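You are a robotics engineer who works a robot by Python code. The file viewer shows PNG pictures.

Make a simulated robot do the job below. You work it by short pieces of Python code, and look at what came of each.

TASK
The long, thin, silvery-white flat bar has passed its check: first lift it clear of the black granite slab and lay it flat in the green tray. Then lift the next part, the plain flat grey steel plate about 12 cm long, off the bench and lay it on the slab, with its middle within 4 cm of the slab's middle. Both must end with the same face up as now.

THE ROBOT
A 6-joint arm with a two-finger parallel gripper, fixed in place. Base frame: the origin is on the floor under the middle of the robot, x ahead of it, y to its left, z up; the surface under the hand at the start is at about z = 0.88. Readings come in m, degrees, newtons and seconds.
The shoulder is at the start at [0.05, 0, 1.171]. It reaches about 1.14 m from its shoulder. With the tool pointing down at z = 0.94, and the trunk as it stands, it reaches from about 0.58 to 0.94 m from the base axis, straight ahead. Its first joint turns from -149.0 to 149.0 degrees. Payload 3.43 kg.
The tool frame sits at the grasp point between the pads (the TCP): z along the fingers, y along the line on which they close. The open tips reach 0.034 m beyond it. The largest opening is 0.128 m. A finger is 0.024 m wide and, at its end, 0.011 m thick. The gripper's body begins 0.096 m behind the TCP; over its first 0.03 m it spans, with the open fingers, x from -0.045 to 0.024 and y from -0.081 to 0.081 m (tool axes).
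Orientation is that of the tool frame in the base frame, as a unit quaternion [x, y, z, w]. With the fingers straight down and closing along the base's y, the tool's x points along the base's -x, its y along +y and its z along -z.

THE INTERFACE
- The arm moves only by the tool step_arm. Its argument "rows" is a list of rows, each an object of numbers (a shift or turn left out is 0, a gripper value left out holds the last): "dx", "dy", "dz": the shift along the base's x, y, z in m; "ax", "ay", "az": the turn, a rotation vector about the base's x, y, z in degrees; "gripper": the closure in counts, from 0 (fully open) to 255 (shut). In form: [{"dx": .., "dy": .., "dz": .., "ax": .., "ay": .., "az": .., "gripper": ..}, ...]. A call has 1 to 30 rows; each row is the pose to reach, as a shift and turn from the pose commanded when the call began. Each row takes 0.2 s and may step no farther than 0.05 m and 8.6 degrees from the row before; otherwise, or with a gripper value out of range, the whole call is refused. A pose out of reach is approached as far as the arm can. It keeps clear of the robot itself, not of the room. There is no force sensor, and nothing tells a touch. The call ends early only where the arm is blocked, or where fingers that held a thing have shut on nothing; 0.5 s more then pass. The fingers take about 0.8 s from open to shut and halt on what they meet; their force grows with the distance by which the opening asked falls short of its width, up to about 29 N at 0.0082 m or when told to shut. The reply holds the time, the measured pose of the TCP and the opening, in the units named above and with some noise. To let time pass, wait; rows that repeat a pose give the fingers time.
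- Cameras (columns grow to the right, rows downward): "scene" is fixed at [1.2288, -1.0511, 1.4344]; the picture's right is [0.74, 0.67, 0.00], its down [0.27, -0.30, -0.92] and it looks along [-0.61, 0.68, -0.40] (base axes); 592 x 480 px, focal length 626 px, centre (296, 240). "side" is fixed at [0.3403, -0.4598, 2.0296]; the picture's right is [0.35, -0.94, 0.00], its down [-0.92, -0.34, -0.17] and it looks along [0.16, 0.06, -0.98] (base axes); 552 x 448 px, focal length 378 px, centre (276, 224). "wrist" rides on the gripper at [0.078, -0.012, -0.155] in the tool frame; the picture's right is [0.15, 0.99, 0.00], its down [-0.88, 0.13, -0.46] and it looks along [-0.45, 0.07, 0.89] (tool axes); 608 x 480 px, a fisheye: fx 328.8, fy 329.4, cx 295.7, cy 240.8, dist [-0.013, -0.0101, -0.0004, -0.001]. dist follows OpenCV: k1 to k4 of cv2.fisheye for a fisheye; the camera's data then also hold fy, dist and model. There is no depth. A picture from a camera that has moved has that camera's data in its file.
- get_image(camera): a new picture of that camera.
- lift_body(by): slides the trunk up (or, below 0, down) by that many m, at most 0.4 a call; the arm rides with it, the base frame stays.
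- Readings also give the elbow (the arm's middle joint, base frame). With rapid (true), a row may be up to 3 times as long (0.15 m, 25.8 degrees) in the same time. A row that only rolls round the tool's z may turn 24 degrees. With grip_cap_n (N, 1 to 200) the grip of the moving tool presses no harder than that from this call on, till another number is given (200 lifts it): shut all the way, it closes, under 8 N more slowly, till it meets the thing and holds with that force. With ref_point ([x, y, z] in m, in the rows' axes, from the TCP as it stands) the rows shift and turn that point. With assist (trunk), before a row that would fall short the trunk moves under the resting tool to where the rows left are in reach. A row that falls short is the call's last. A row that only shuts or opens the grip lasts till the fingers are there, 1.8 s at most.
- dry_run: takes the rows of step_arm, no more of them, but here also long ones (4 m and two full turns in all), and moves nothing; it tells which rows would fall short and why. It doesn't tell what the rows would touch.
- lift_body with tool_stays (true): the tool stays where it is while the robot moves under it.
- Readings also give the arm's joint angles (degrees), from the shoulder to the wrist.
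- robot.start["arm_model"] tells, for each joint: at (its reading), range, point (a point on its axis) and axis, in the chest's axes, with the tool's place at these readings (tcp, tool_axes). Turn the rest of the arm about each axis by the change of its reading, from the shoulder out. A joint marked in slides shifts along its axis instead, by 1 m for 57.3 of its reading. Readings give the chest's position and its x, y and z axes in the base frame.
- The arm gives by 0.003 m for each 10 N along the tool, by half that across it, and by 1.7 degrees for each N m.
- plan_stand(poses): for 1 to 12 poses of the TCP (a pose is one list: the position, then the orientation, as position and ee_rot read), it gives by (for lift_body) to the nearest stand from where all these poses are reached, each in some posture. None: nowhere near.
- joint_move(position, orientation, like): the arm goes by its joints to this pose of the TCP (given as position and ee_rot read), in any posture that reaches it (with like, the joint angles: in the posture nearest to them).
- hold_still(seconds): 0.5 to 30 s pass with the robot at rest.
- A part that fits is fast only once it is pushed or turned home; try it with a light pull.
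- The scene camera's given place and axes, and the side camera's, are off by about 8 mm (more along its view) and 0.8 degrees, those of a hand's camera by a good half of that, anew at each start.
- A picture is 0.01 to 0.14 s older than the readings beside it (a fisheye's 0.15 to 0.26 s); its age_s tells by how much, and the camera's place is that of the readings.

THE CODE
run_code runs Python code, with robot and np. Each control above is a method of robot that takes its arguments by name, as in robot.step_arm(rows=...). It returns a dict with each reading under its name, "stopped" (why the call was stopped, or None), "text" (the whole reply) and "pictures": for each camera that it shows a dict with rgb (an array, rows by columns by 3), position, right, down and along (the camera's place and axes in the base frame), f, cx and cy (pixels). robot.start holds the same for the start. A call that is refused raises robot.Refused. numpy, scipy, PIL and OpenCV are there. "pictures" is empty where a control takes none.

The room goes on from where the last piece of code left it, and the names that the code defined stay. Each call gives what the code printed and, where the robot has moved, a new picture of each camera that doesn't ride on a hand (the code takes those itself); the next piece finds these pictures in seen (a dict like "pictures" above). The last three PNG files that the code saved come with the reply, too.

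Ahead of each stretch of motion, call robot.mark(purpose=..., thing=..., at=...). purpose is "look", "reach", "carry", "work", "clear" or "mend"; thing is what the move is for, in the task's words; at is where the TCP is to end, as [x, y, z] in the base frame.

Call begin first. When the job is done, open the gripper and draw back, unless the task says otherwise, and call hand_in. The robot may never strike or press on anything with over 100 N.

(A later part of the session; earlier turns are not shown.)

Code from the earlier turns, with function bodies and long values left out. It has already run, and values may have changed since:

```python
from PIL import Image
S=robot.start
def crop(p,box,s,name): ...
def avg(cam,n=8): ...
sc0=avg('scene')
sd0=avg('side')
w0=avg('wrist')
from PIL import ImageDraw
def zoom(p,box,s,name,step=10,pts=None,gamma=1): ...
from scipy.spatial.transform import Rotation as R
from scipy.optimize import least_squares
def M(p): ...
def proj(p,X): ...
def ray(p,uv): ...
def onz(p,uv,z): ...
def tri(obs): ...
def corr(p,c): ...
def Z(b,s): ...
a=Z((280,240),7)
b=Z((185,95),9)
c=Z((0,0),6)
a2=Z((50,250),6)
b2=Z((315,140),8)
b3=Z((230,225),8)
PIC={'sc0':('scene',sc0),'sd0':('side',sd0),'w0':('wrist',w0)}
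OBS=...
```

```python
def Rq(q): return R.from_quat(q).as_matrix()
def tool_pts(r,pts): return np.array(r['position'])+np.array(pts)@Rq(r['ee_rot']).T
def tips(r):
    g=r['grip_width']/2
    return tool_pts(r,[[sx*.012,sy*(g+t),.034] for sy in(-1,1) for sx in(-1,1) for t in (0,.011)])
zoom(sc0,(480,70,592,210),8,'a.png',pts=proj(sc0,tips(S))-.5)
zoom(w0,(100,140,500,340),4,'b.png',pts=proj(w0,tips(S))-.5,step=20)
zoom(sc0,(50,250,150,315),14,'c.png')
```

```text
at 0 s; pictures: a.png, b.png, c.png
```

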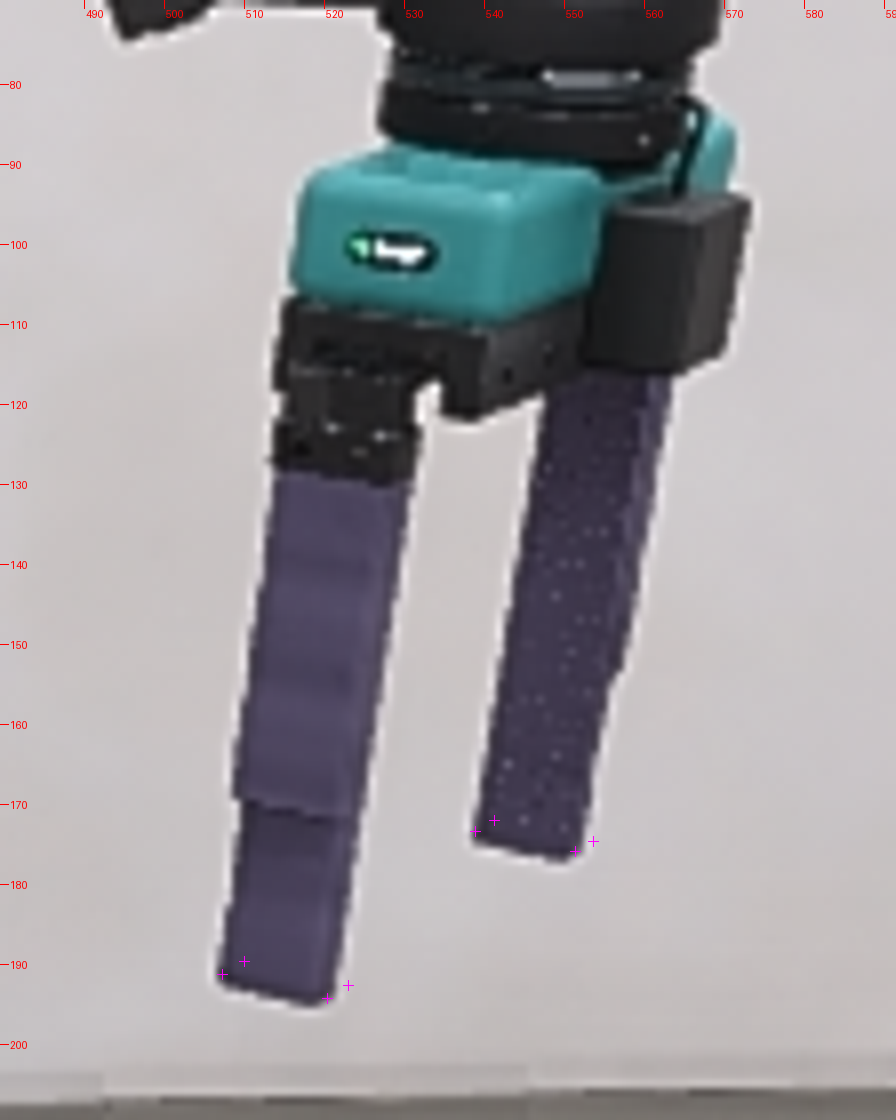

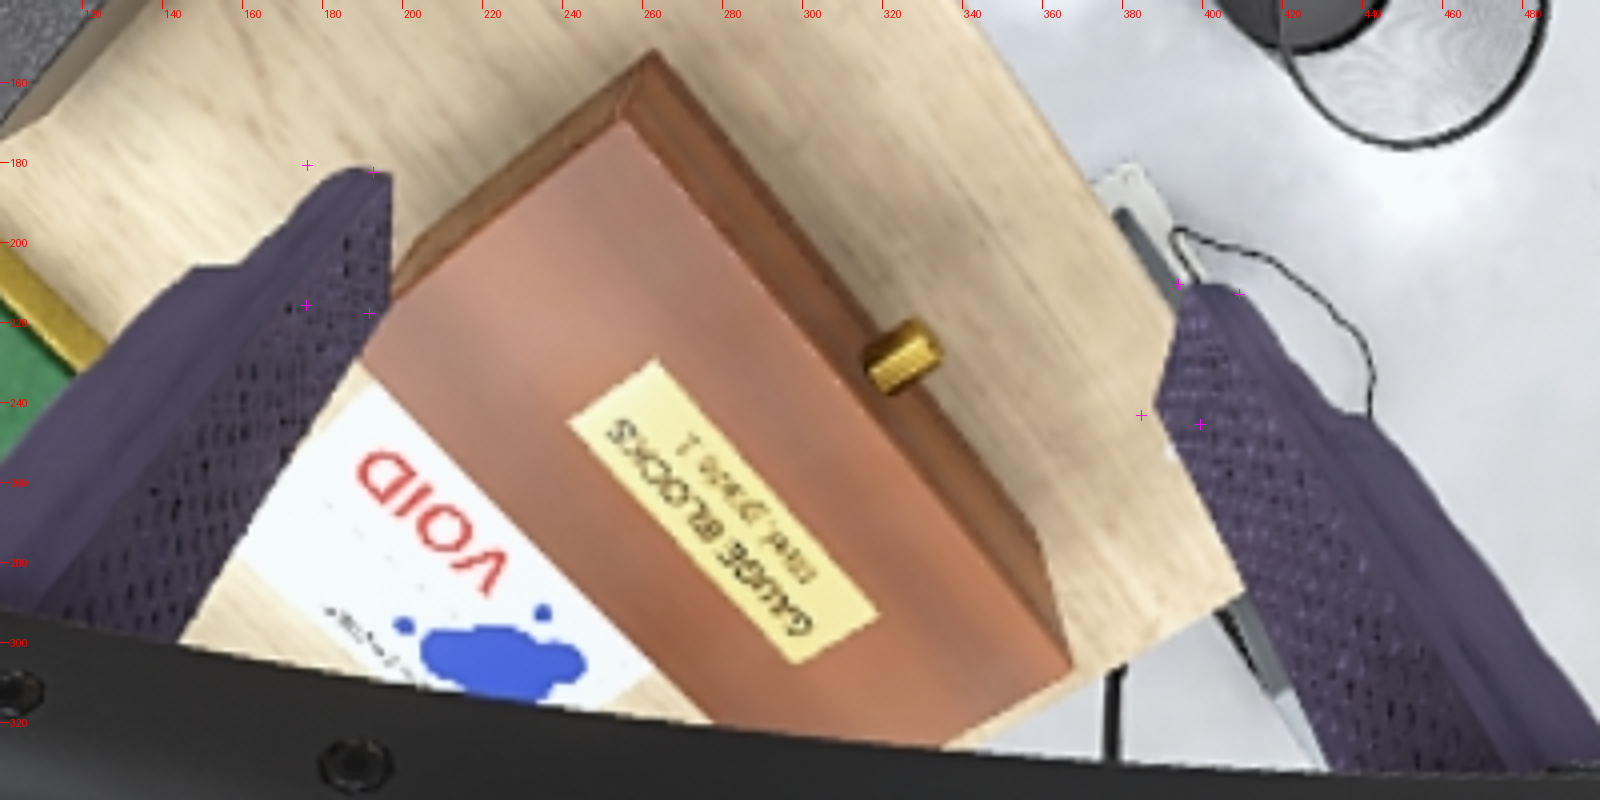

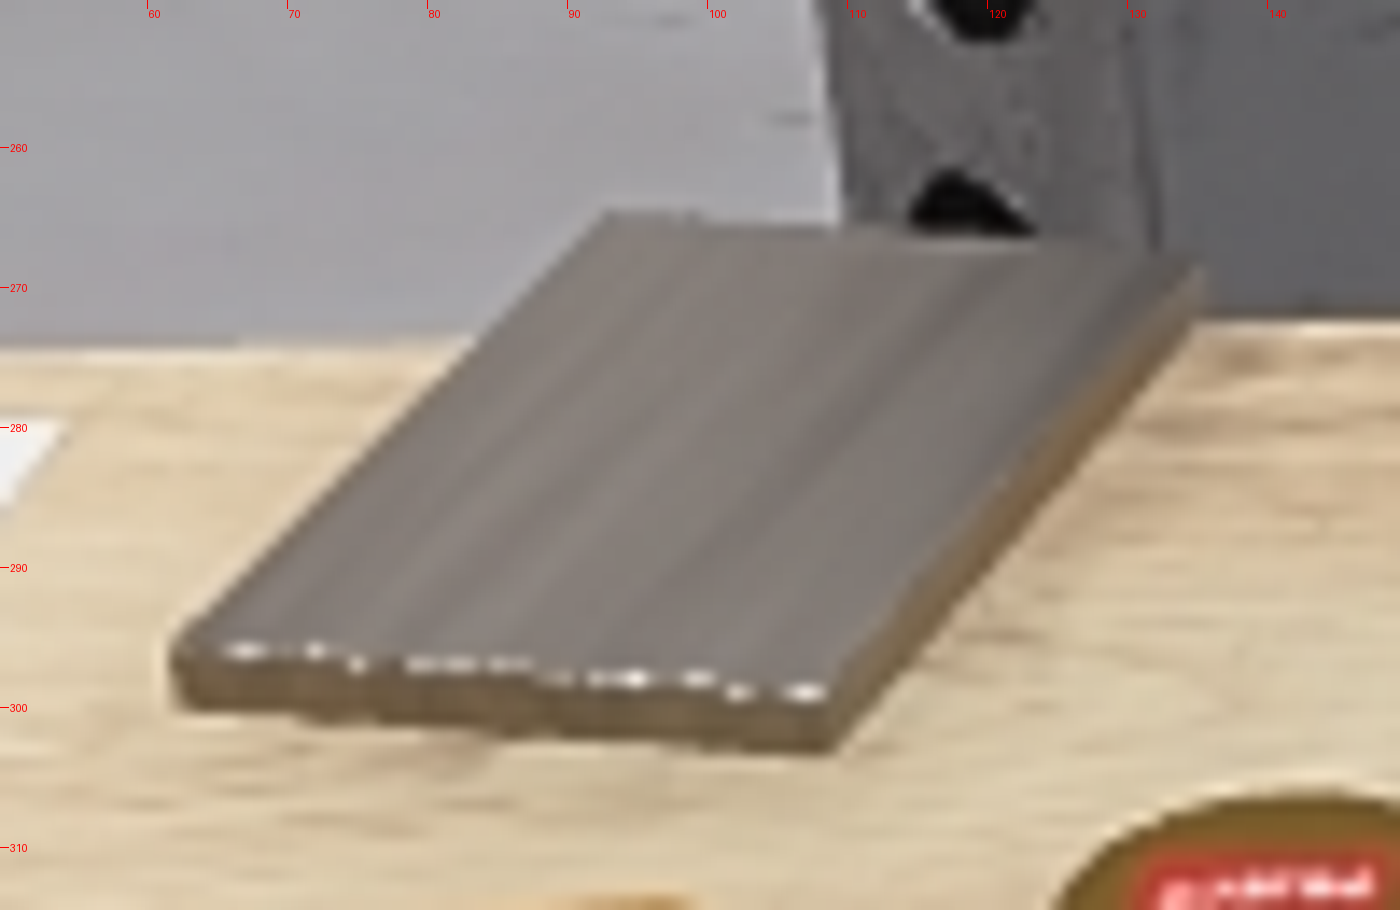

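```python
f1=Z((480,70),8); f2=Z((100,140),4)
g=S['grip_width']/2
KNOWN=[('sc0',tool_pts(S,[[0,g,.034]])[0],f1(523,855),1.0),
       ('sc0',tool_pts(S,[[0,-g-.007,.034]])[0],f1(274,998),1.2),
       ('w0',tool_pts(S,[[0,-g,.034]])[0],f2(391,241),2),
       ('w0',tool_pts(S,[[0,g,.034]])[0],f2(1172,346),2)]
LEVEL={'slab':['slabA','slabB','slabC','slabD','barBb','barCb'],'bar':['barA','barB','barC','barD'],
 'bench':['slabDb','slabBb','slabAb','plCb','plDb','spot1','spot2'],'pl':['plA','plB','plC','plD'],'w':['wA','wB','wC','wD']}
VERT=[('slabD','slabDb'),('slabB','slabBb'),('slabA','slabAb'),('barB','barBb'),('barC','barCb'),('plC','plCb'),('plD','plDb')]
CAMS=['scene','side','wrist']
def bundle(verbose=True,benchprior=0.005):
    names=list(OBS); X0=[]
    for k in names:
        o=OBS[k]
        X0.append(tri([(PIC[n][1],uv) for n,uv in o.items()]) if len(o)>1 else onz(PIC[list(o)[0]][1],list(o.values())[0],.9))
    L=list(LEVEL)
    x0=np.r_[np.zeros(18),[.9]*len(L),np.ravel(X0)]
    def un(x): return {c:x[6*i:6*i+6] for i,c in enumerate(CAMS)},dict(zip(L,x[18:18+len(L)])),dict(zip(names,x[18+len(L):].reshape(-1,3)))
    def res(x):
        C,H,P=un(x); r=[]
        Q={n:corr(p,C[cam]) for n,(cam,p) in PIC.items()}
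        for cam in CAMS:
            s=.55 if cam=='wrist' else 1
            r+=list(C[cam]/(s*np.array([.006,.006,.01,.01,.01,.01])))
        for k,o in OBS.items():
            for n,uv in o.items(): r+=list((proj(Q[n],P[k])[0]-uv)/(.7 if PIC[n][0]=='wrist' else .4))
        for n,X,uv,s in KNOWN: r+=list((proj(Q[n],X)[0]-uv)/s)
        for l,ks in LEVEL.items(): r+=[(P[k][2]-H[l])/.0002 for k in ks]
        for u,v in VERT: r+=list((P[u][:2]-P[v][:2])/.0002)
        r.append((H['bench']-.88)/benchprior)
        return np.array(r)
    s=least_squares(res,x0,x_scale=.01)
    C,H,P=un(s.x); sd=np.sqrt(np.diag(np.linalg.inv(s.jac.T@s.jac))); Cs,Hs,Ps=un(sd)
    print('cost',2*s.cost,'dof',len(s.fun)-len(x0))
    for cam in CAMS: print(cam,C[cam][:3],np.degrees(C[cam][3:]))
    print({l:(round(H[l],4),round(Hs[l],4)) for l in L})
    Q={n:corr(p,C[cam]) for n,(cam,p) in PIC.items()}
    if verbose:
        for k in names: print(k,P[k],Ps[k],{n:np.round(proj(Q[n],P[k])[0]-uv,1).tolist() for n,uv in OBS[k].items()})
        for n,X,uv,s in KNOWN: print(n,proj(Q[n],X)[0]-uv)
    return C,H,P,Q
C,H,P,Q=bundle()
def rect(ps):
    A,B,Cc,D=ps; u=(B-A+Cc-D)/2; v=(D-A+Cc-B)/2
    return np.mean(ps,0),round(np.linalg.norm(u),4),round(np.linalg.norm(v),4),round(np.degrees(np.arctan2(u[1],u[0])),2),round(np.degrees(np.arctan2(v[1],v[0])),2)
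for n in ['slab','bar','pl']: print(n,rect([P[n+k] for k in 'ABCD']))
# tray
t1=tri([(Q['sc0'],a2(1472,553)),(Q['sd0'],b2(82,310))]); t2=tri([(Q['sc0'],a2(822,570)),(Q['sd0'],b2(258,686))])
print(t1,t2)
zr=(t1[2]+t2[2])/2
rim=[onz(Q['sd0'],b2(*uv),zr) for uv in [(82,310),(597,73),(792,436),(258,686)]]
print(rim,rect(rim))
fl=[onz(Q['sd0'],b2(*uv),H['bench']+.003) for uv in [(118,347),(558,150),(724,458)]]
print(fl,np.linalg.norm(fl[0]-fl[1]),np.linalg.norm(fl[2]-fl[1]))
```

```text
cost 38.85828979746506 dof 71
scene [ 0.0064 -0.0007 -0.0052] [ 0.1129 -0.2998  0.0851]
side [-0.0012 -0.0021  0.0013] [ 0.3185 -0.232   0.081 ]
wrist [-0.0014  0.0011 -0.0044] [ 0.1257 -0.3302  0.2747]
{'slab': (np.float64(0.9338), np.float64(0.0016)), 'bar': (np.float64(0.9457), np.float64(0.0016)), 'bench': (np.float64(0.8828), np.float64(0.002)), 'pl': (np.float64(0.8913), np.float64(0.0021)), 'w': (np.float64(0.9101), np.float64(0.0019))}
slabA [ 0.5105 -0.2554  0.9339] [0.0022 0.0024 0.0016] {'sc0': [0.1, 0.3], 'sd0': [-0.2, 0.1]}
slabB [ 0.7202 -0.044   0.9338] [0.0012 0.0013 0.0016] {'sc0': [-0.1, 0.0], 'sd0': [-0.2, -0.3], 'w0': [-0.6, -0.1]}
slabC [ 0.8599 -0.1838  0.9338] [0.0014 0.0018 0.0016] {'sc0': [0.1, -0.3], 'sd0': [-0.0, -0.2], 'w0': [-0.6, -0.2]}
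slabD [ 0.6484 -0.3936  0.9338] [0.0019 0.0027 0.0016] {'sc0': [0.2, -0.4], 'sd0': [0.0, 0.5]}
slabDb [ 0.6484 -0.3936  0.8829] [0.0019 0.0027 0.002 ] {'sc0': [0.1, 0.7], 'sd0': [-0.1, 0.3]}
slabBb [ 0.7202 -0.044   0.8828] [0.0012 0.0013 0.002 ] {'w0': [0.4, 0.1]}
slabAb [ 0.5105 -0.2554  0.8828] [0.0022 0.0024 0.002 ] {'sd0': [0.0, 0.1]}
barA [ 0.6375 -0.3009  0.9457] [0.0018 0.0023 0.0016] {'sc0': [-0.0, 0.0], 'sd0': [0.1, -0.4], 'w0': [-0.0, -0.5]}
barB [ 0.7582 -0.1672  0.9458] [0.0013 0.0017 0.0016] {'sc0': [-0.3, 0.2], 'sd0': [0.3, 0.1], 'w0': [-0.2, 0.3]}
barC [ 0.7956 -0.2005  0.9457] [0.0013 0.0018 0.0016] {'sc0': [0.2, -0.1], 'sd0': [-0.2, 0.5], 'w0': [-0.0, -0.1]}
barD [ 0.6752 -0.3347  0.9457] [0.0017 0.0024 0.0016] {'sc0': [-0.0, 0.0], 'sd0': [-0.2, -0.0], 'w0': [-0.4, 0.0]}
barBb [ 0.7582 -0.1673  0.9339] [0.0013 0.0017 0.0016] {'w0': [1.2, 0.1]}
barCb [ 0.7956 -0.2005  0.9339] [0.0013 0.0018 0.0016] {'sc0': [0.0, 0.4]}
plA [ 0.1787 -0.4875  0.8913] [0.0042 0.0039 0.0021] {'sc0': [0.0, 0.2], 'sd0': [-0.1, 0.1]}
plB [ 0.2527 -0.4381  0.8912] [0.0037 0.0036 0.0021] {'sc0': [-0.2, -0.3], 'sd0': [0.0, -0.3]}
plC [ 0.3251 -0.5453  0.8913] [0.0035 0.0038 0.0021] {'sc0': [-0.1, 0.0], 'sd0': [0.0, 0.0]}
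plD [ 0.2507 -0.5949  0.8913] [0.004  0.0042 0.0021] {'sc0': [-0.1, 0.1], 'sd0': [-0.0, 0.2]}
plCb [ 0.3251 -0.5453  0.8828] [0.0035 0.0038 0.002 ] {'sc0': [0.1, -0.0]}
plDb [ 0.2507 -0.5949  0.8828] [0.004  0.0042 0.002 ] {'sc0': [0.1, 0.1]}
wA [ 0.4797 -0.5283  0.9101] [0.0028 0.0035 0.0019] {'sc0': [-0.0, 0.0], 'sd0': [-0.0, -0.0]}
wB [ 0.523  -0.4612  0.9101] [0.0025 0.0032 0.0019] {'sc0': [-0.2, -0.1], 'sd0': [-0.1, -0.4]}
wC [ 0.5647 -0.4881  0.9101] [0.0024 0.0032 0.0019] {'sc0': [-0.0, 0.0], 'sd0': [-0.0, -0.0]}
wD [ 0.5215 -0.5553  0.9101] [0.0027 0.0036 0.0019] {'sc0': [0.0, 0.1], 'sd0': [-0.0, 0.1]}
spot1 [ 0.4858 -0.3219  0.8827] [0.0025 0.0027 0.002 ] {'sc0': [0.0, -0.6], 'sd0': [0.4, -0.1]}
spot2 [ 0.4529 -0.5992  0.8828] [0.0031 0.0039 0.002 ] {'sc0': [0.0, -0.4], 'sd0': [0.4, -0.1]}
pass [ 0.3887 -0.4445  0.9064] [0.0031 0.0033 0.0021] {'sc0': [0.0, -0.0], 'sd0': [0.0, 0.0]}
rej [ 0.4308 -0.5501  0.9063] [0.0031 0.0037 0.0021] {'sc0': [-0.0, 0.0], 'sd0': [-0.0, -0.0]}
calcred [ 0.7932 -0.3346  0.8973] [0.0019 0.0026 0.0027] {'sd0': [-0.0, 0.0], 'w0': [-0.0, 0.0]}
sc0 [-0.4755 -0.3053]
sc0 [ 0.0142 -0.6023]
w0 [0.9127 1.1223]
w0 [-1.0933  0.2139]
slab (array([ 0.6848, -0.2192,  0.9338]), np.float64(0.2978), np.float64(0.1964), np.float64(45.01), np.float64(-45.05))
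bar (array([ 0.7166, -0.2508,  0.9457]), np.float64(0.1802), np.float64(0.0503), np.float64(48.0), np.float64(-41.82))
pl (array([ 0.2518, -0.5165,  0.8913]), np.float64(0.0892), np.float64(0.1293), np.float64(33.69), np.float64(-56.06))
[ 0.7106 -0.4737  0.9331] [ 0.5969 -0.5823  0.9318]
[array([ 0.7103, -0.4742,  0.9325]), array([ 0.8678, -0.6278,  0.9325]), array([ 0.7564, -0.7387,  0.9325]), array([ 0.5969, -0.582 ,  0.9325])] (array([ 0.7328, -0.6056,  0.9325]), np.float64(0.2218), np.float64(0.1568), np.float64(-44.39), np.float64(-135.8))
[array([ 0.7167, -0.493 ,  0.8858]), array([ 0.854 , -0.6301,  0.8858]), array([ 0.7563, -0.7284,  0.8858])] 0.1940446796313592 0.13855423853791232
at 0 s; pictures: none, as the robot has not moved
```

```python
R0=R.from_quat([0,1,0,0])
def ori(psi,lean=0): return R.from_euler('z',psi,degrees=True)*R.from_euler('y',-lean,degrees=True)*R0
def tcp_for(tip,o): return np.array(tip)-o.apply([0,0,.034])
cmd={'p':np.array(S['position']),'R':R0,'g':0}
def row(p,o,g=None):
    d=np.array(p)-cmd['p']; a=(o*cmd['R'].inv()).as_rotvec(degrees=True)
    r=dict(zip(['dx','dy','dz','ax','ay','az'],map(float,np.r_[d,a])))
    if g is not None: r['gripper']=int(round(g))
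    return r
print(ori(-45,5).apply([0,0,1]))
for lean in (0,2,3,4,5):
    o1=ori(48,lean);o2=ori(-45,lean)
    p1=tcp_for([.7166,-.2508,.936],o1);p2=tcp_for([.7328,-.6056,.888],o2)
    up=np.array([0,0,1.])
    r=robot.dry_run(rows=[row(p1+.06*up,o1),row(p1,o1),row(p1+.07*up,o1),row(p2+.12*up,o2),row(p2+.08*up,o2),row(p2,o2)])
    print(lean,r['text'])
o3=ori(-56);p3=tcp_for([.2518,-.5165,.884],o3);o4=ori(-45);p4=tcp_for([.685,-.219,.935],o4)
print(robot.dry_run(rows=[row(p3+.12*up,o3),row(p3,o3),row(p3+.12*up,o3),row((p3+p4)/2+.1*up,o3),row(p4+.05*up,o4),row(p4,o4)])['text'])
print('pencil',tri([(Q['sc0'],(401,311)),(Q['sd0'],(351,109))]),'marker',tri([(Q['sc0'],(400.5,355)),(Q['sd0'],(362,111))]))
print('cup base',onz(Q['sd0'],(355,134),.883))
```

```text
[ 0.0616 -0.0616 -0.9962]
0 would fall short: row 4, 5, 6 (row 4: joint 3 at its end (1 is at the shoulder); short by 0.032 m and 8.0 degrees; no clear posture reaches the last pose from here; it does with the tool turned by [0.0, -30.0, 0.0] degrees about the base axes; with assist the robot looks for a place from which the rows are in reach)
2 would fall short: row 4, 5, 6 (row 4: joint 3 at its end (1 is at the shoulder); short by 0.018 m and 5.0 degrees; no clear posture reaches the last pose from here; it does with the tool turned by [0.0, -30.0, 1.0] degrees about the base axes; with assist the robot looks for a place from which the rows are in reach)
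3 would fall short: row 4, 5 (row 4: joint 3 at its end (1 is at the shoulder); short by 0.012 m and 3.0 degrees; another posture of the arm reaches the last pose; with assist the robot looks for a place from which the rows are in reach)
4 would fall short: row 4 (row 4: joint 3 at its end (1 is at the shoulder); short by 0.005 m and 1.0 degrees; another posture of the arm reaches the last pose; with assist the robot looks for a place from which the rows are in reach)
5 every row is in reach
would fall short: row 1, 2, 3 (row 1: the arm would meet the robot's body; short by 0.774 m and 54.0 degrees; another posture of the arm reaches the last pose; with assist the robot looks for a place from which the rows are in reach)
pencil [ 0.8853 -0.4734  1.0529] marker [ 0.9096 -0.5061  1.0171]
cup base [ 0.9019 -0.5157  0.883 ]
at 0 s; pictures: scene, side
```

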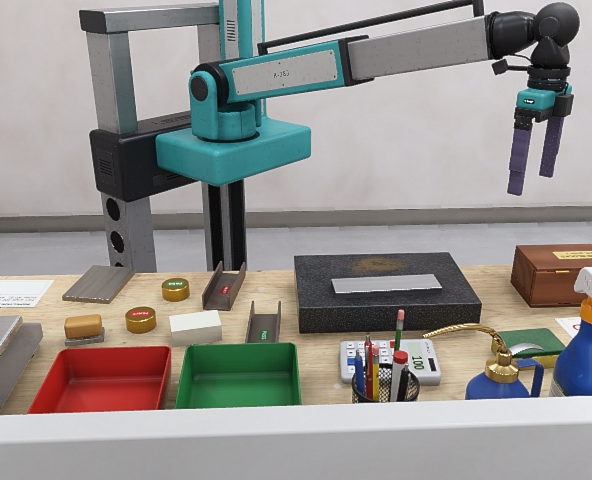

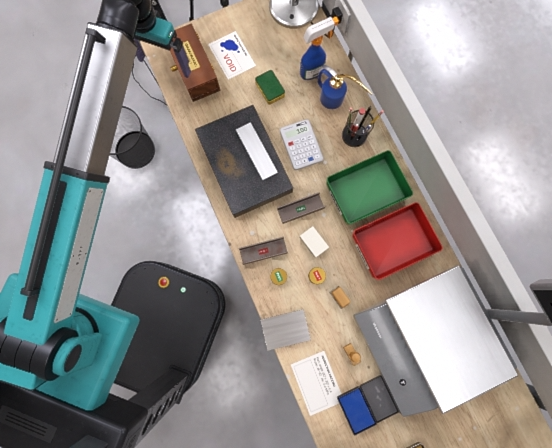

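```python
LEAN=6.5
o1=ori(48,LEAN);o2=ori(-45,LEAN)
p1=tcp_for([.7166,-.2508,.936],o1);p2=tcp_for([.7328,-.6056,.888],o2)
def pol(r,az,z): return np.array([.05+r*np.cos(np.radians(az)),r*np.sin(np.radians(az)),z])
print(np.hypot(*(p3[:2]-[.05,0])),np.degrees(np.arctan2(p3[1],p3[0]-.05)))
pre=[row(p1+.06*up,o1),row(p2+.1*up,o2)]
print(robot.dry_run(rows=pre+[row(p3+.1*up,o3),row(p3,o3),row(p3+.1*up,o3),row(pol(.62,-45,1.03),o3),row(p4+.05*up,o4),row(p4,o4)])['text'])
for az in (-50,-55,-60,-65,-70):
    print(az,robot.dry_run(rows=pre+[row(pol(.56,az,1.0),o3)])['text'])
print(robot.plan_stand(poses=[list(p3)+list(o3.as_quat()),list(p3+.1*up)+list(o3.as_quat())])['text'])
```

```text
0.5545227587755077 -68.65908048393707
every row is in reach
-50 every row is in reach
-55 every row is in reach
-60 every row is in reach
-65 every row is in reach
-70 every row is in reach
by: 0.0
at 0 s; pictures: scene, side
```

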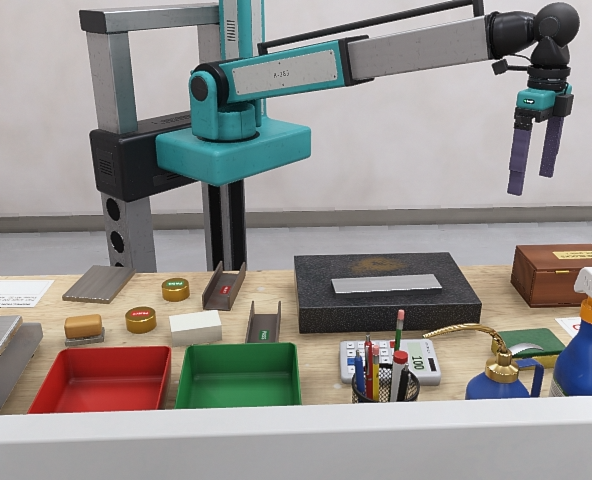

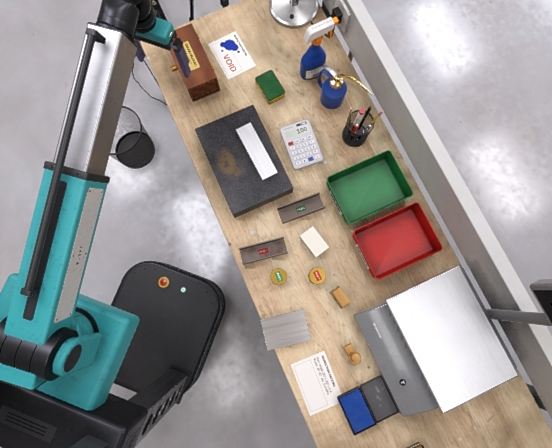

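```python
from scipy.interpolate import BSpline
LEAN=6.0
cmd['s']=np.r_[cmd['p']+R0.apply([0,0,.034]),0,0,0]   # fingertip xyz, yaw, lean, grip
def pose(s):
    o=ori(s[3],s[4]); return tcp_for(s[:3],o),o
def plan(ctrl,v=.036,w=6.5,nmin=3):
    c=np.array([cmd['s']]+[np.array(x,float) for x in ctrl]); k=min(2,len(c)-1)
    t=np.r_[[0]*k,np.linspace(0,1,len(c)-k+1),[1]*k]
    pts=BSpline(t,c,k)(np.linspace(0,1,600)); d=np.diff(pts,axis=0)
    ds=np.maximum(np.linalg.norm(d[:,:3],axis=1)/v,np.linalg.norm(d[:,3:5],axis=1)/w)+1e-9
    s=np.r_[0,np.cumsum(ds)]
    tt=np.linspace(0,1,1001); ramp=.3
    vel=np.sin(np.pi/2*np.clip(np.minimum(tt,1-tt)/ramp,0,1)); pos=np.cumsum(vel); n=max(nmin,int(np.ceil(s[-1]/vel.mean())))
    pos=(pos-pos[0])/(pos[-1]-pos[0])
    si=np.interp(np.arange(1,n+1)/n,tt,pos)*s[-1]
    return np.array([np.interp(si,s,pts[:,j]) for j in range(6)]).T
def rows_of(ss): return [row(*pose(s),s[5]) for s in ss]
def go(ss,**kw):
    global last
    last=robot.step_arm(rows=rows_of(ss),**kw)
    cmd['s']=np.array(ss[-1]); cmd['p'],cmd['R']=pose(ss[-1])
    print(last['text']); print('stopped',last['stopped'],'rows',len(ss),'err',np.array(last['position'])-cmd['p'],(R.from_quat(last['ee_rot'])*cmd['R'].inv()).as_rotvec(degrees=True))
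    return last
ss=plan([[.722,-.235,1.06,48,LEAN,85],[.7166,-.2508,.985,48,LEAN,85]])
print(len(ss),robot.dry_run(rows=rows_of(ss))['text'])
robot.mark(purpose='reach',thing='silvery-white flat bar',at=list(map(float,pose([.7166,-.2508,.936,48,LEAN])[0])))
r1=go(ss)
w1=avg('wrist');sc1=avg('scene')
w1c=corr(w1,C['wrist']); sc1c=corr(sc1,C['scene'])
pp=np.array([P[n+k] for n in('slab','bar') for k in 'ABCD'])
zoom(w1,(0,0,608,400),3,'a.png',step=50,pts=proj(w1c,np.r_[pp,tips(r1)])-.5)
zoom(sc1,(280,180,500,345),7,'b.png',pts=proj(sc1c,tips(r1))-.5)
```

```text
13 every row is in reach
time: 3.0
position: [0.715, -0.253, 1.0193]
ee_rot: [-0.408, 0.912, 0.023, 0.049]
grip_width: 0.0858
joint angles: [22.9, 97.5, 0.0, 10.8, 5.9, -95.4, -70.4]
elbow: [0.6048, -0.2341, 1.2487]
joints allow a turn about the tool's z of: [240.0, -100.0]
trunk travel left (down, up): [-0.646, 0.064]
chest position: [-0.0004, 0.0004, 1.1723]
chest axes: [[1.0, 0.0, 0.0001], [0.0, 1.0, 0.0], [-0.0001, 0.0, 1.0]]
stopped None rows 13 err [0.0008 0.0004 0.0005] [ 0.225  -0.0506  0.2104]
at 3 s; pictures: scene, side, a.png, b.png
```

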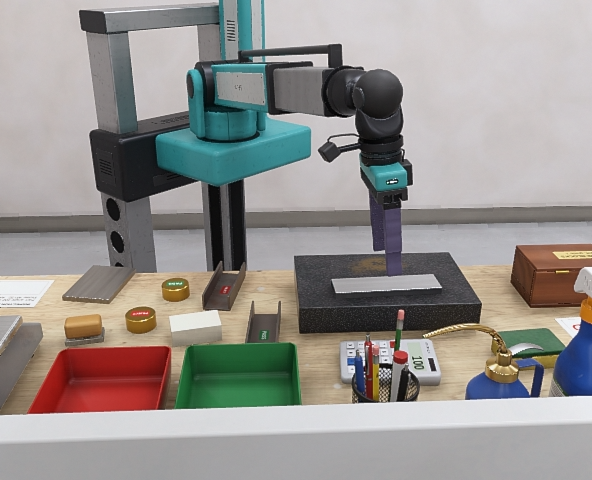

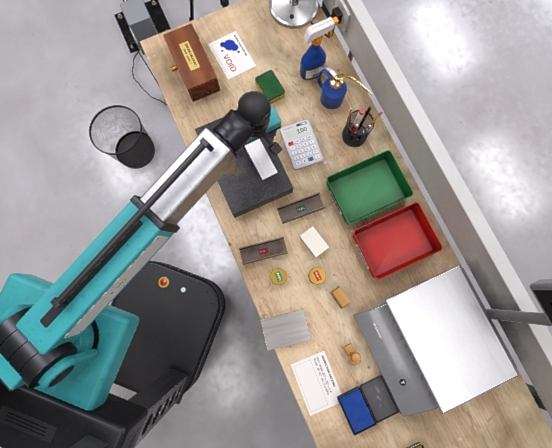

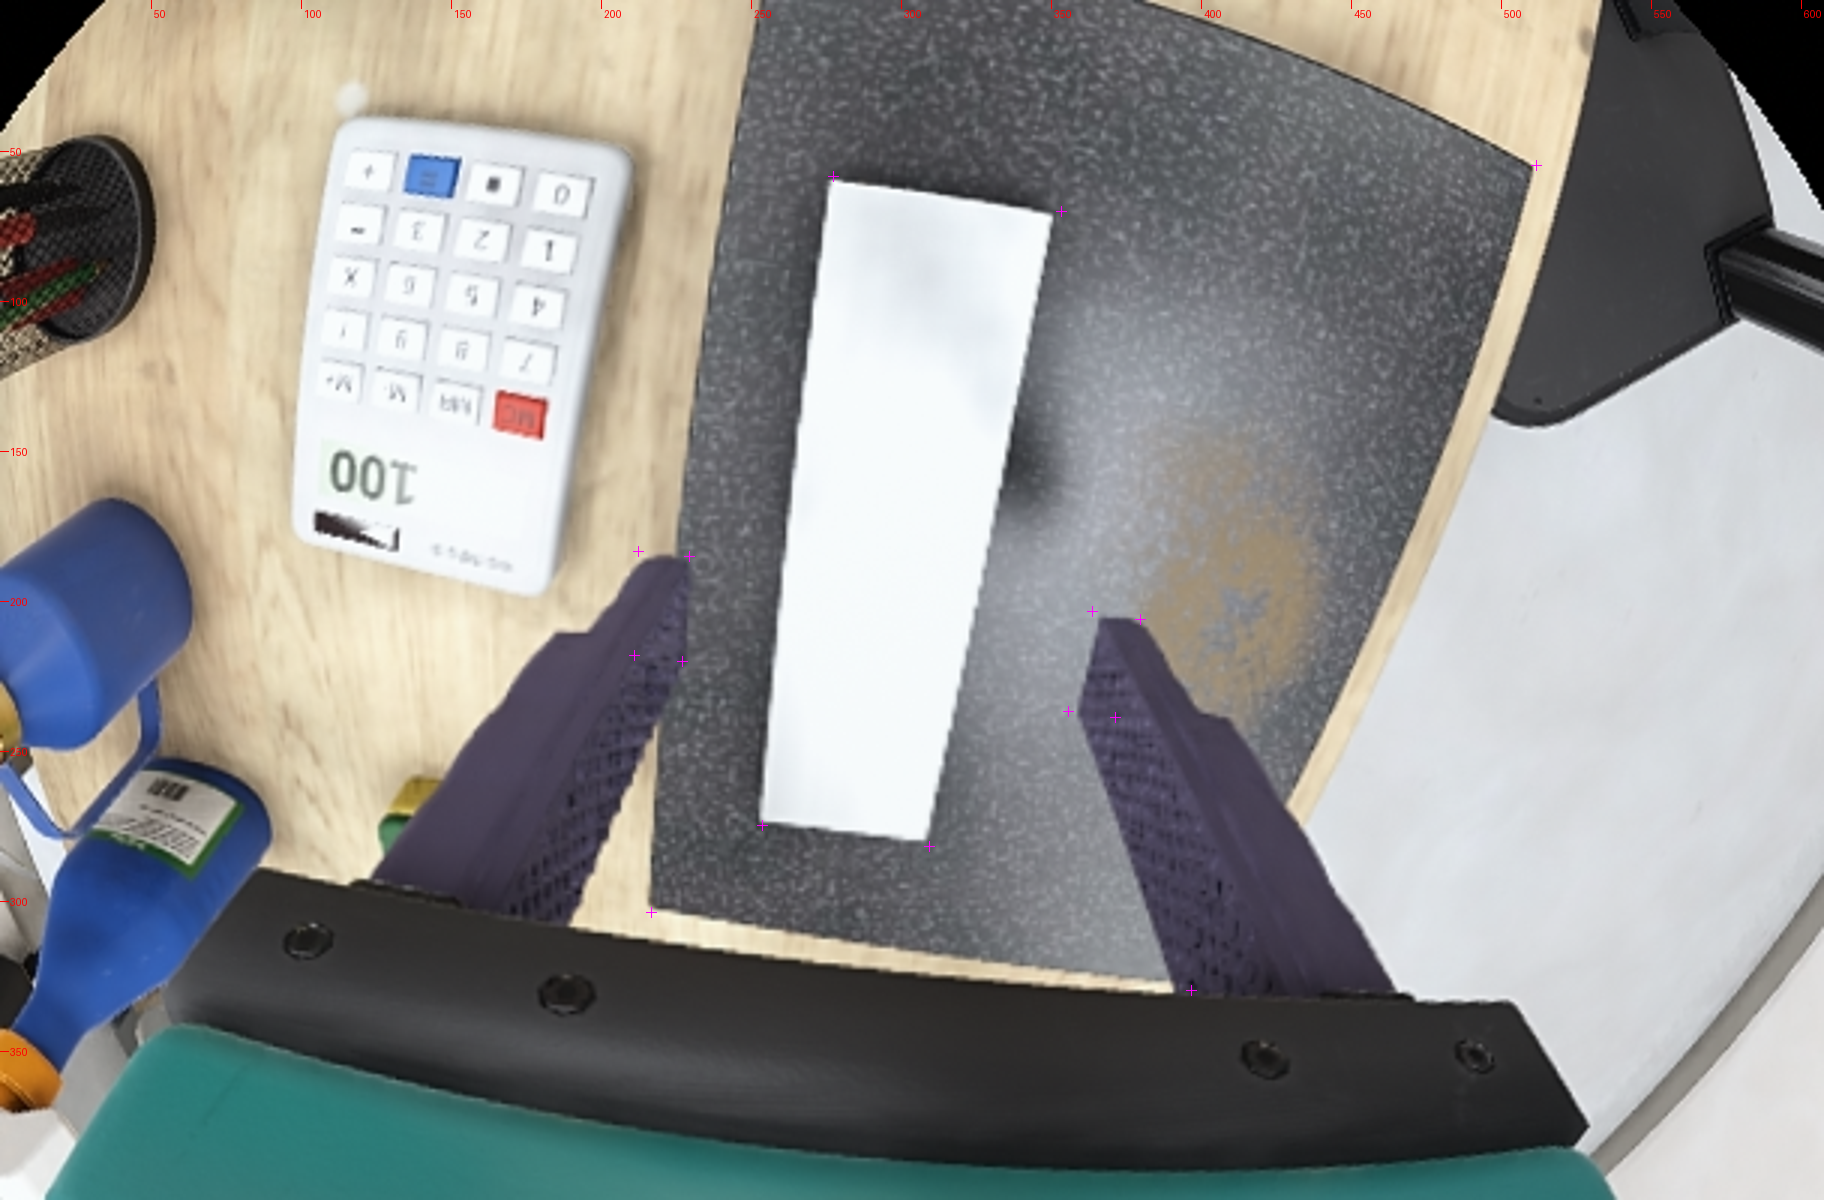

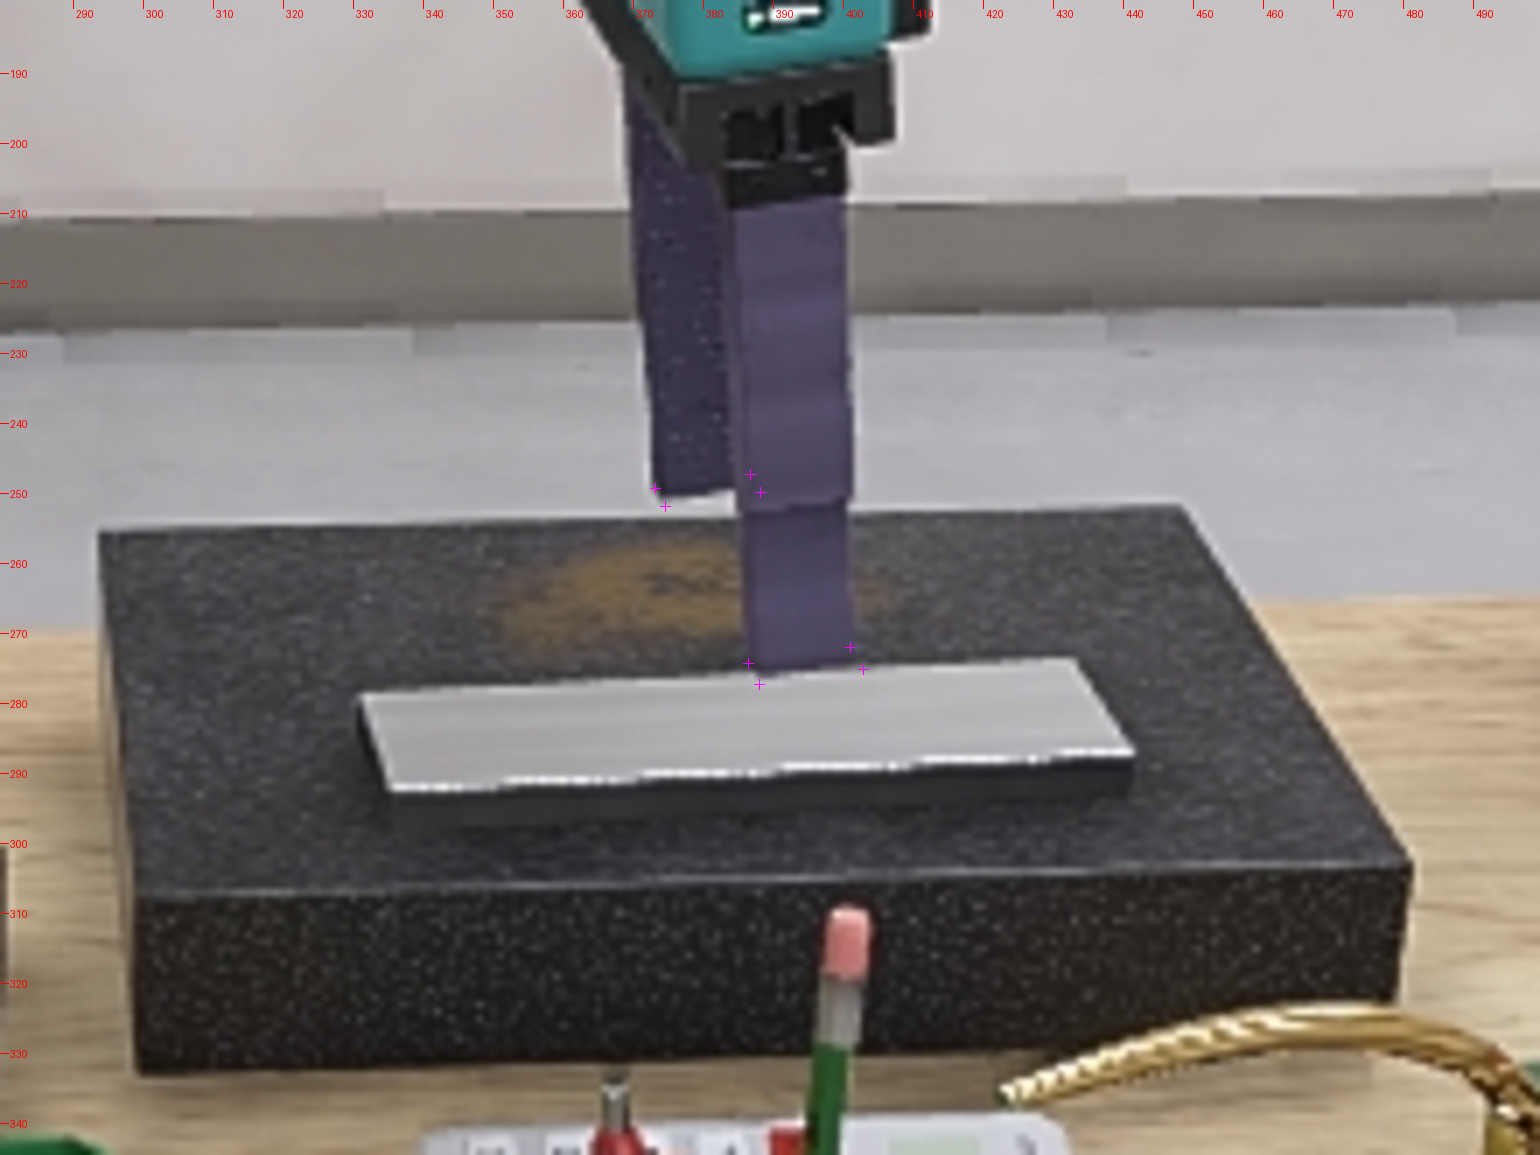

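```python
d=Z((0,0),3); e=Z((280,180),7)
PIC['w1']=('wrist',w1)
for k,uv in {'barD':(829,179),'barA':(1053,214),'barB':(926,841),'barC':(761,821),'slabA':(1534,167),'slabC':(650,907),'calcred':(520,416)}.items(): OBS[k]['w1']=d(*uv)
OBS['spot3']={'w1':d(351,98),'sd0':b2(82,181)}; LEVEL['bench'].append('spot3')
g=r1['grip_width']/2
KNOWN+=[('sc0',tool_pts(r1,[[0,g,.034]])[0],e(711,494),1.0),
        ('w1',tool_pts(r1,[[0,-g-.001,.034]])[0],d(689,611),2),
        ('w1',tool_pts(r1,[[0,g+.001,.034]])[0],d(1089,665),2)]
C,H,P,Q=bundle()
for n in ['slab','bar','pl']: print(n,rect([P[n+k] for k in 'ABCD']))
```

```text
cost 48.06520321035761 dof 93
scene [ 0.008   0.0011 -0.0046] [ 0.154  -0.3636  0.0279]
side [-0.0008 -0.0023  0.0035] [ 0.3705 -0.1839 -0.0245]
wrist [-0.0022  0.0001 -0.0059] [-0.1813 -0.2496  0.1781]
{'slab': (np.float64(0.9336), np.float64(0.0011)), 'bar': (np.float64(0.9455), np.float64(0.0011)), 'bench': (np.float64(0.8825), np.float64(0.0013)), 'pl': (np.float64(0.891), np.float64(0.0015)), 'w': (np.float64(0.9098), np.float64(0.0013))}
slabA [ 0.5116 -0.2562  0.9337] [0.0013 0.0011 0.0011] {'sc0': [0.0, 0.2], 'sd0': [-0.3, 0.1], 'w1': [-0.4, -0.0]}
slabB [ 0.7208 -0.0448  0.9336] [0.0009 0.0009 0.0011] {'sc0': [-0.1, -0.0], 'sd0': [-0.3, -0.3], 'w0': [-0.6, 0.0]}
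slabC [ 0.8607 -0.1848  0.9336] [0.0007 0.0008 0.0011] {'sc0': [0.1, -0.2], 'sd0': [0.1, -0.2], 'w0': [-0.4, -0.5], 'w1': [-0.2, 0.3]}
slabD [ 0.6499 -0.3943  0.9336] [0.0011 0.0011 0.0011] {'sc0': [0.3, -0.5], 'sd0': [0.1, 0.5]}
slabDb [ 0.6499 -0.3943  0.8826] [0.0011 0.0011 0.0013] {'sc0': [0.1, 0.8], 'sd0': [-0.1, 0.4]}
slabBb [ 0.7208 -0.0448  0.8825] [0.0009 0.0009 0.0014] {'w0': [0.3, -0.0]}
slabAb [ 0.5116 -0.2562  0.8825] [0.0013 0.0011 0.0014] {'sd0': [-0.1, 0.2]}
barA [ 0.6392 -0.302   0.9455] [0.0008 0.0009 0.0011] {'sc0': [0.1, 0.1], 'sd0': [0.3, -0.4], 'w0': [-0.2, 0.1], 'w1': [0.5, -0.1]}
barB [ 0.759  -0.1683  0.9455] [0.0007 0.0008 0.0011] {'sc0': [-0.4, 0.2], 'sd0': [0.4, 0.2], 'w0': [-0.2, 0.3], 'w1': [0.0, 0.3]}
barC [ 0.7964 -0.2014  0.9455] [0.0007 0.0008 0.0011] {'sc0': [0.2, -0.1], 'sd0': [-0.1, 0.6], 'w0': [0.3, -0.3], 'w1': [-0.3, 0.3]}
barD [ 0.6766 -0.3355  0.9455] [0.0008 0.0009 0.0011] {'sc0': [0.1, 0.0], 'sd0': [-0.1, -0.1], 'w0': [-0.2, 0.3], 'w1': [0.2, -0.2]}
barBb [ 0.759  -0.1684  0.9337] [0.0007 0.0009 0.0011] {'w0': [1.2, 0.1]}
barCb [ 0.7964 -0.2013  0.9337] [0.0007 0.0008 0.0011] {'sc0': [-0.0, 0.4]}
plA [ 0.1811 -0.4887  0.891 ] [0.0025 0.002  0.0015] {'sc0': [-0.0, 0.2], 'sd0': [-0.1, 0.1]}
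plB [ 0.2549 -0.4393  0.8909] [0.0022 0.0019 0.0015] {'sc0': [-0.2, -0.3], 'sd0': [0.0, -0.3]}
plC [ 0.3274 -0.5462  0.891 ] [0.002  0.0018 0.0015] {'sc0': [-0.1, 0.0], 'sd0': [-0.0, 0.0]}
plD [ 0.2532 -0.5958  0.891 ] [0.0023 0.002  0.0015] {'sc0': [-0.1, 0.1], 'sd0': [-0.0, 0.1]}
plCb [ 0.3274 -0.5462  0.8825] [0.002  0.0018 0.0014] {'sc0': [0.1, -0.0]}
plDb [ 0.2532 -0.5958  0.8825] [0.0023 0.002  0.0014] {'sc0': [0.1, 0.1]}
wA [ 0.4816 -0.529   0.9098] [0.0016 0.0016 0.0013] {'sc0': [-0.0, 0.0], 'sd0': [-0.0, 0.0]}
wB [ 0.5248 -0.462   0.9098] [0.0015 0.0014 0.0013] {'sc0': [-0.2, -0.1], 'sd0': [-0.1, -0.4]}
wC [ 0.5664 -0.4887  0.9098] [0.0014 0.0014 0.0013] {'sc0': [-0.0, 0.0], 'sd0': [-0.0, -0.0]}
wD [ 0.5235 -0.5559  0.9098] [0.0016 0.0016 0.0013] {'sc0': [0.0, 0.1], 'sd0': [-0.0, 0.1]}
spot1 [ 0.4874 -0.3229  0.8824] [0.0015 0.0014 0.0014] {'sc0': [0.0, -0.5], 'sd0': [0.4, -0.1]}
spot2 [ 0.4551 -0.5998  0.8825] [0.0018 0.0017 0.0014] {'sc0': [0.0, -0.4], 'sd0': [0.4, -0.1]}
pass [ 0.3906 -0.4455  0.9061] [0.0019 0.0017 0.0016] {'sc0': [0.0, -0.0], 'sd0': [0.0, 0.0]}
rej [ 0.4329 -0.5509  0.906 ] [0.0018 0.0017 0.0016] {'sc0': [-0.0, 0.0], 'sd0': [-0.0, -0.0]}
calcred [ 0.7944 -0.3351  0.8978] [0.001  0.0009 0.0021] {'sd0': [0.0, -0.0], 'w0': [0.0, -0.0], 'w1': [0.0, -0.0]}
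spot3 [ 0.7797 -0.4568  0.8825] [0.001  0.0011 0.0014] {'w1': [-0.1, -0.4], 'sd0': [-0.2, -0.3]}
sc0 [-0.3518 -0.6136]
sc0 [ 0.0268 -1.0062]
w0 [2.1885 0.9882]
w0 [-1.1057  0.2347]
sc0 [0.1244 0.3158]
w1 [-1.4807 -0.5298]
w1 [-1.135  -0.5813]
slab (array([ 0.6857, -0.22  ,  0.9336]), np.float64(0.2973), np.float64(0.1967), np.float64(45.06), np.float64(-44.99))
bar (array([ 0.7178, -0.2518,  0.9455]), np.float64(0.1797), np.float64(0.05), np.float64(48.17), np.float64(-41.69))
pl (array([ 0.2542, -0.5175,  0.891 ]), np.float64(0.089), np.float64(0.1292), np.float64(33.79), np.float64(-55.96))
at 3 s; pictures: none, as the robot has not moved
```

```python
gb=[.7172,-.2521,.9358,48.0,LEAN,85]
robot.mark(purpose='reach',thing='silvery-white flat bar',at=list(map(float,pose(gb)[0])))
ss=plan([gb],v=.016)
ss=np.r_[ss,[gb[:5]+[255]]]
r2=go(ss)
w2=avg('wrist');sc2=avg('scene')
pp=np.array([P[n+k] for n in('slab','bar') for k in 'ABCD'])
zoom(w2,(0,0,608,400),3,'a.png',step=50,pts=proj(corr(w2,C['wrist']),np.r_[pp,tips(r2)])-.5)
zoom(sc2,(310,230,460,320),10,'b.png',pts=proj(Q['sc0'],tips(r2))-.5,gamma=.7)
```

```text
time: 5.6
position: [0.7155, -0.2543, 0.9696]
ee_rot: [-0.406, 0.912, 0.021, 0.049]
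grip_width: 0.0495
joint angles: [22.9, 93.5, 0.0, 10.5, 5.8, -91.3, -70.8]
elbow: [0.6055, -0.2342, 1.2054]
joints allow a turn about the tool's z of: [240.0, -100.0]
trunk travel left (down, up): [-0.646, 0.064]
chest position: [-0.0004, 0.0004, 1.1723]
chest axes: [[1.0, 0.0, 0.0001], [0.0, 1.0, 0.0], [-0.0001, 0.0, 1.0]]
stopped None rows 5 err [ 0.0007  0.0004 -0.    ] [ 0.027  -0.1388 -0.0096]
at 6 s; pictures: scene, side, a.png, b.png
```

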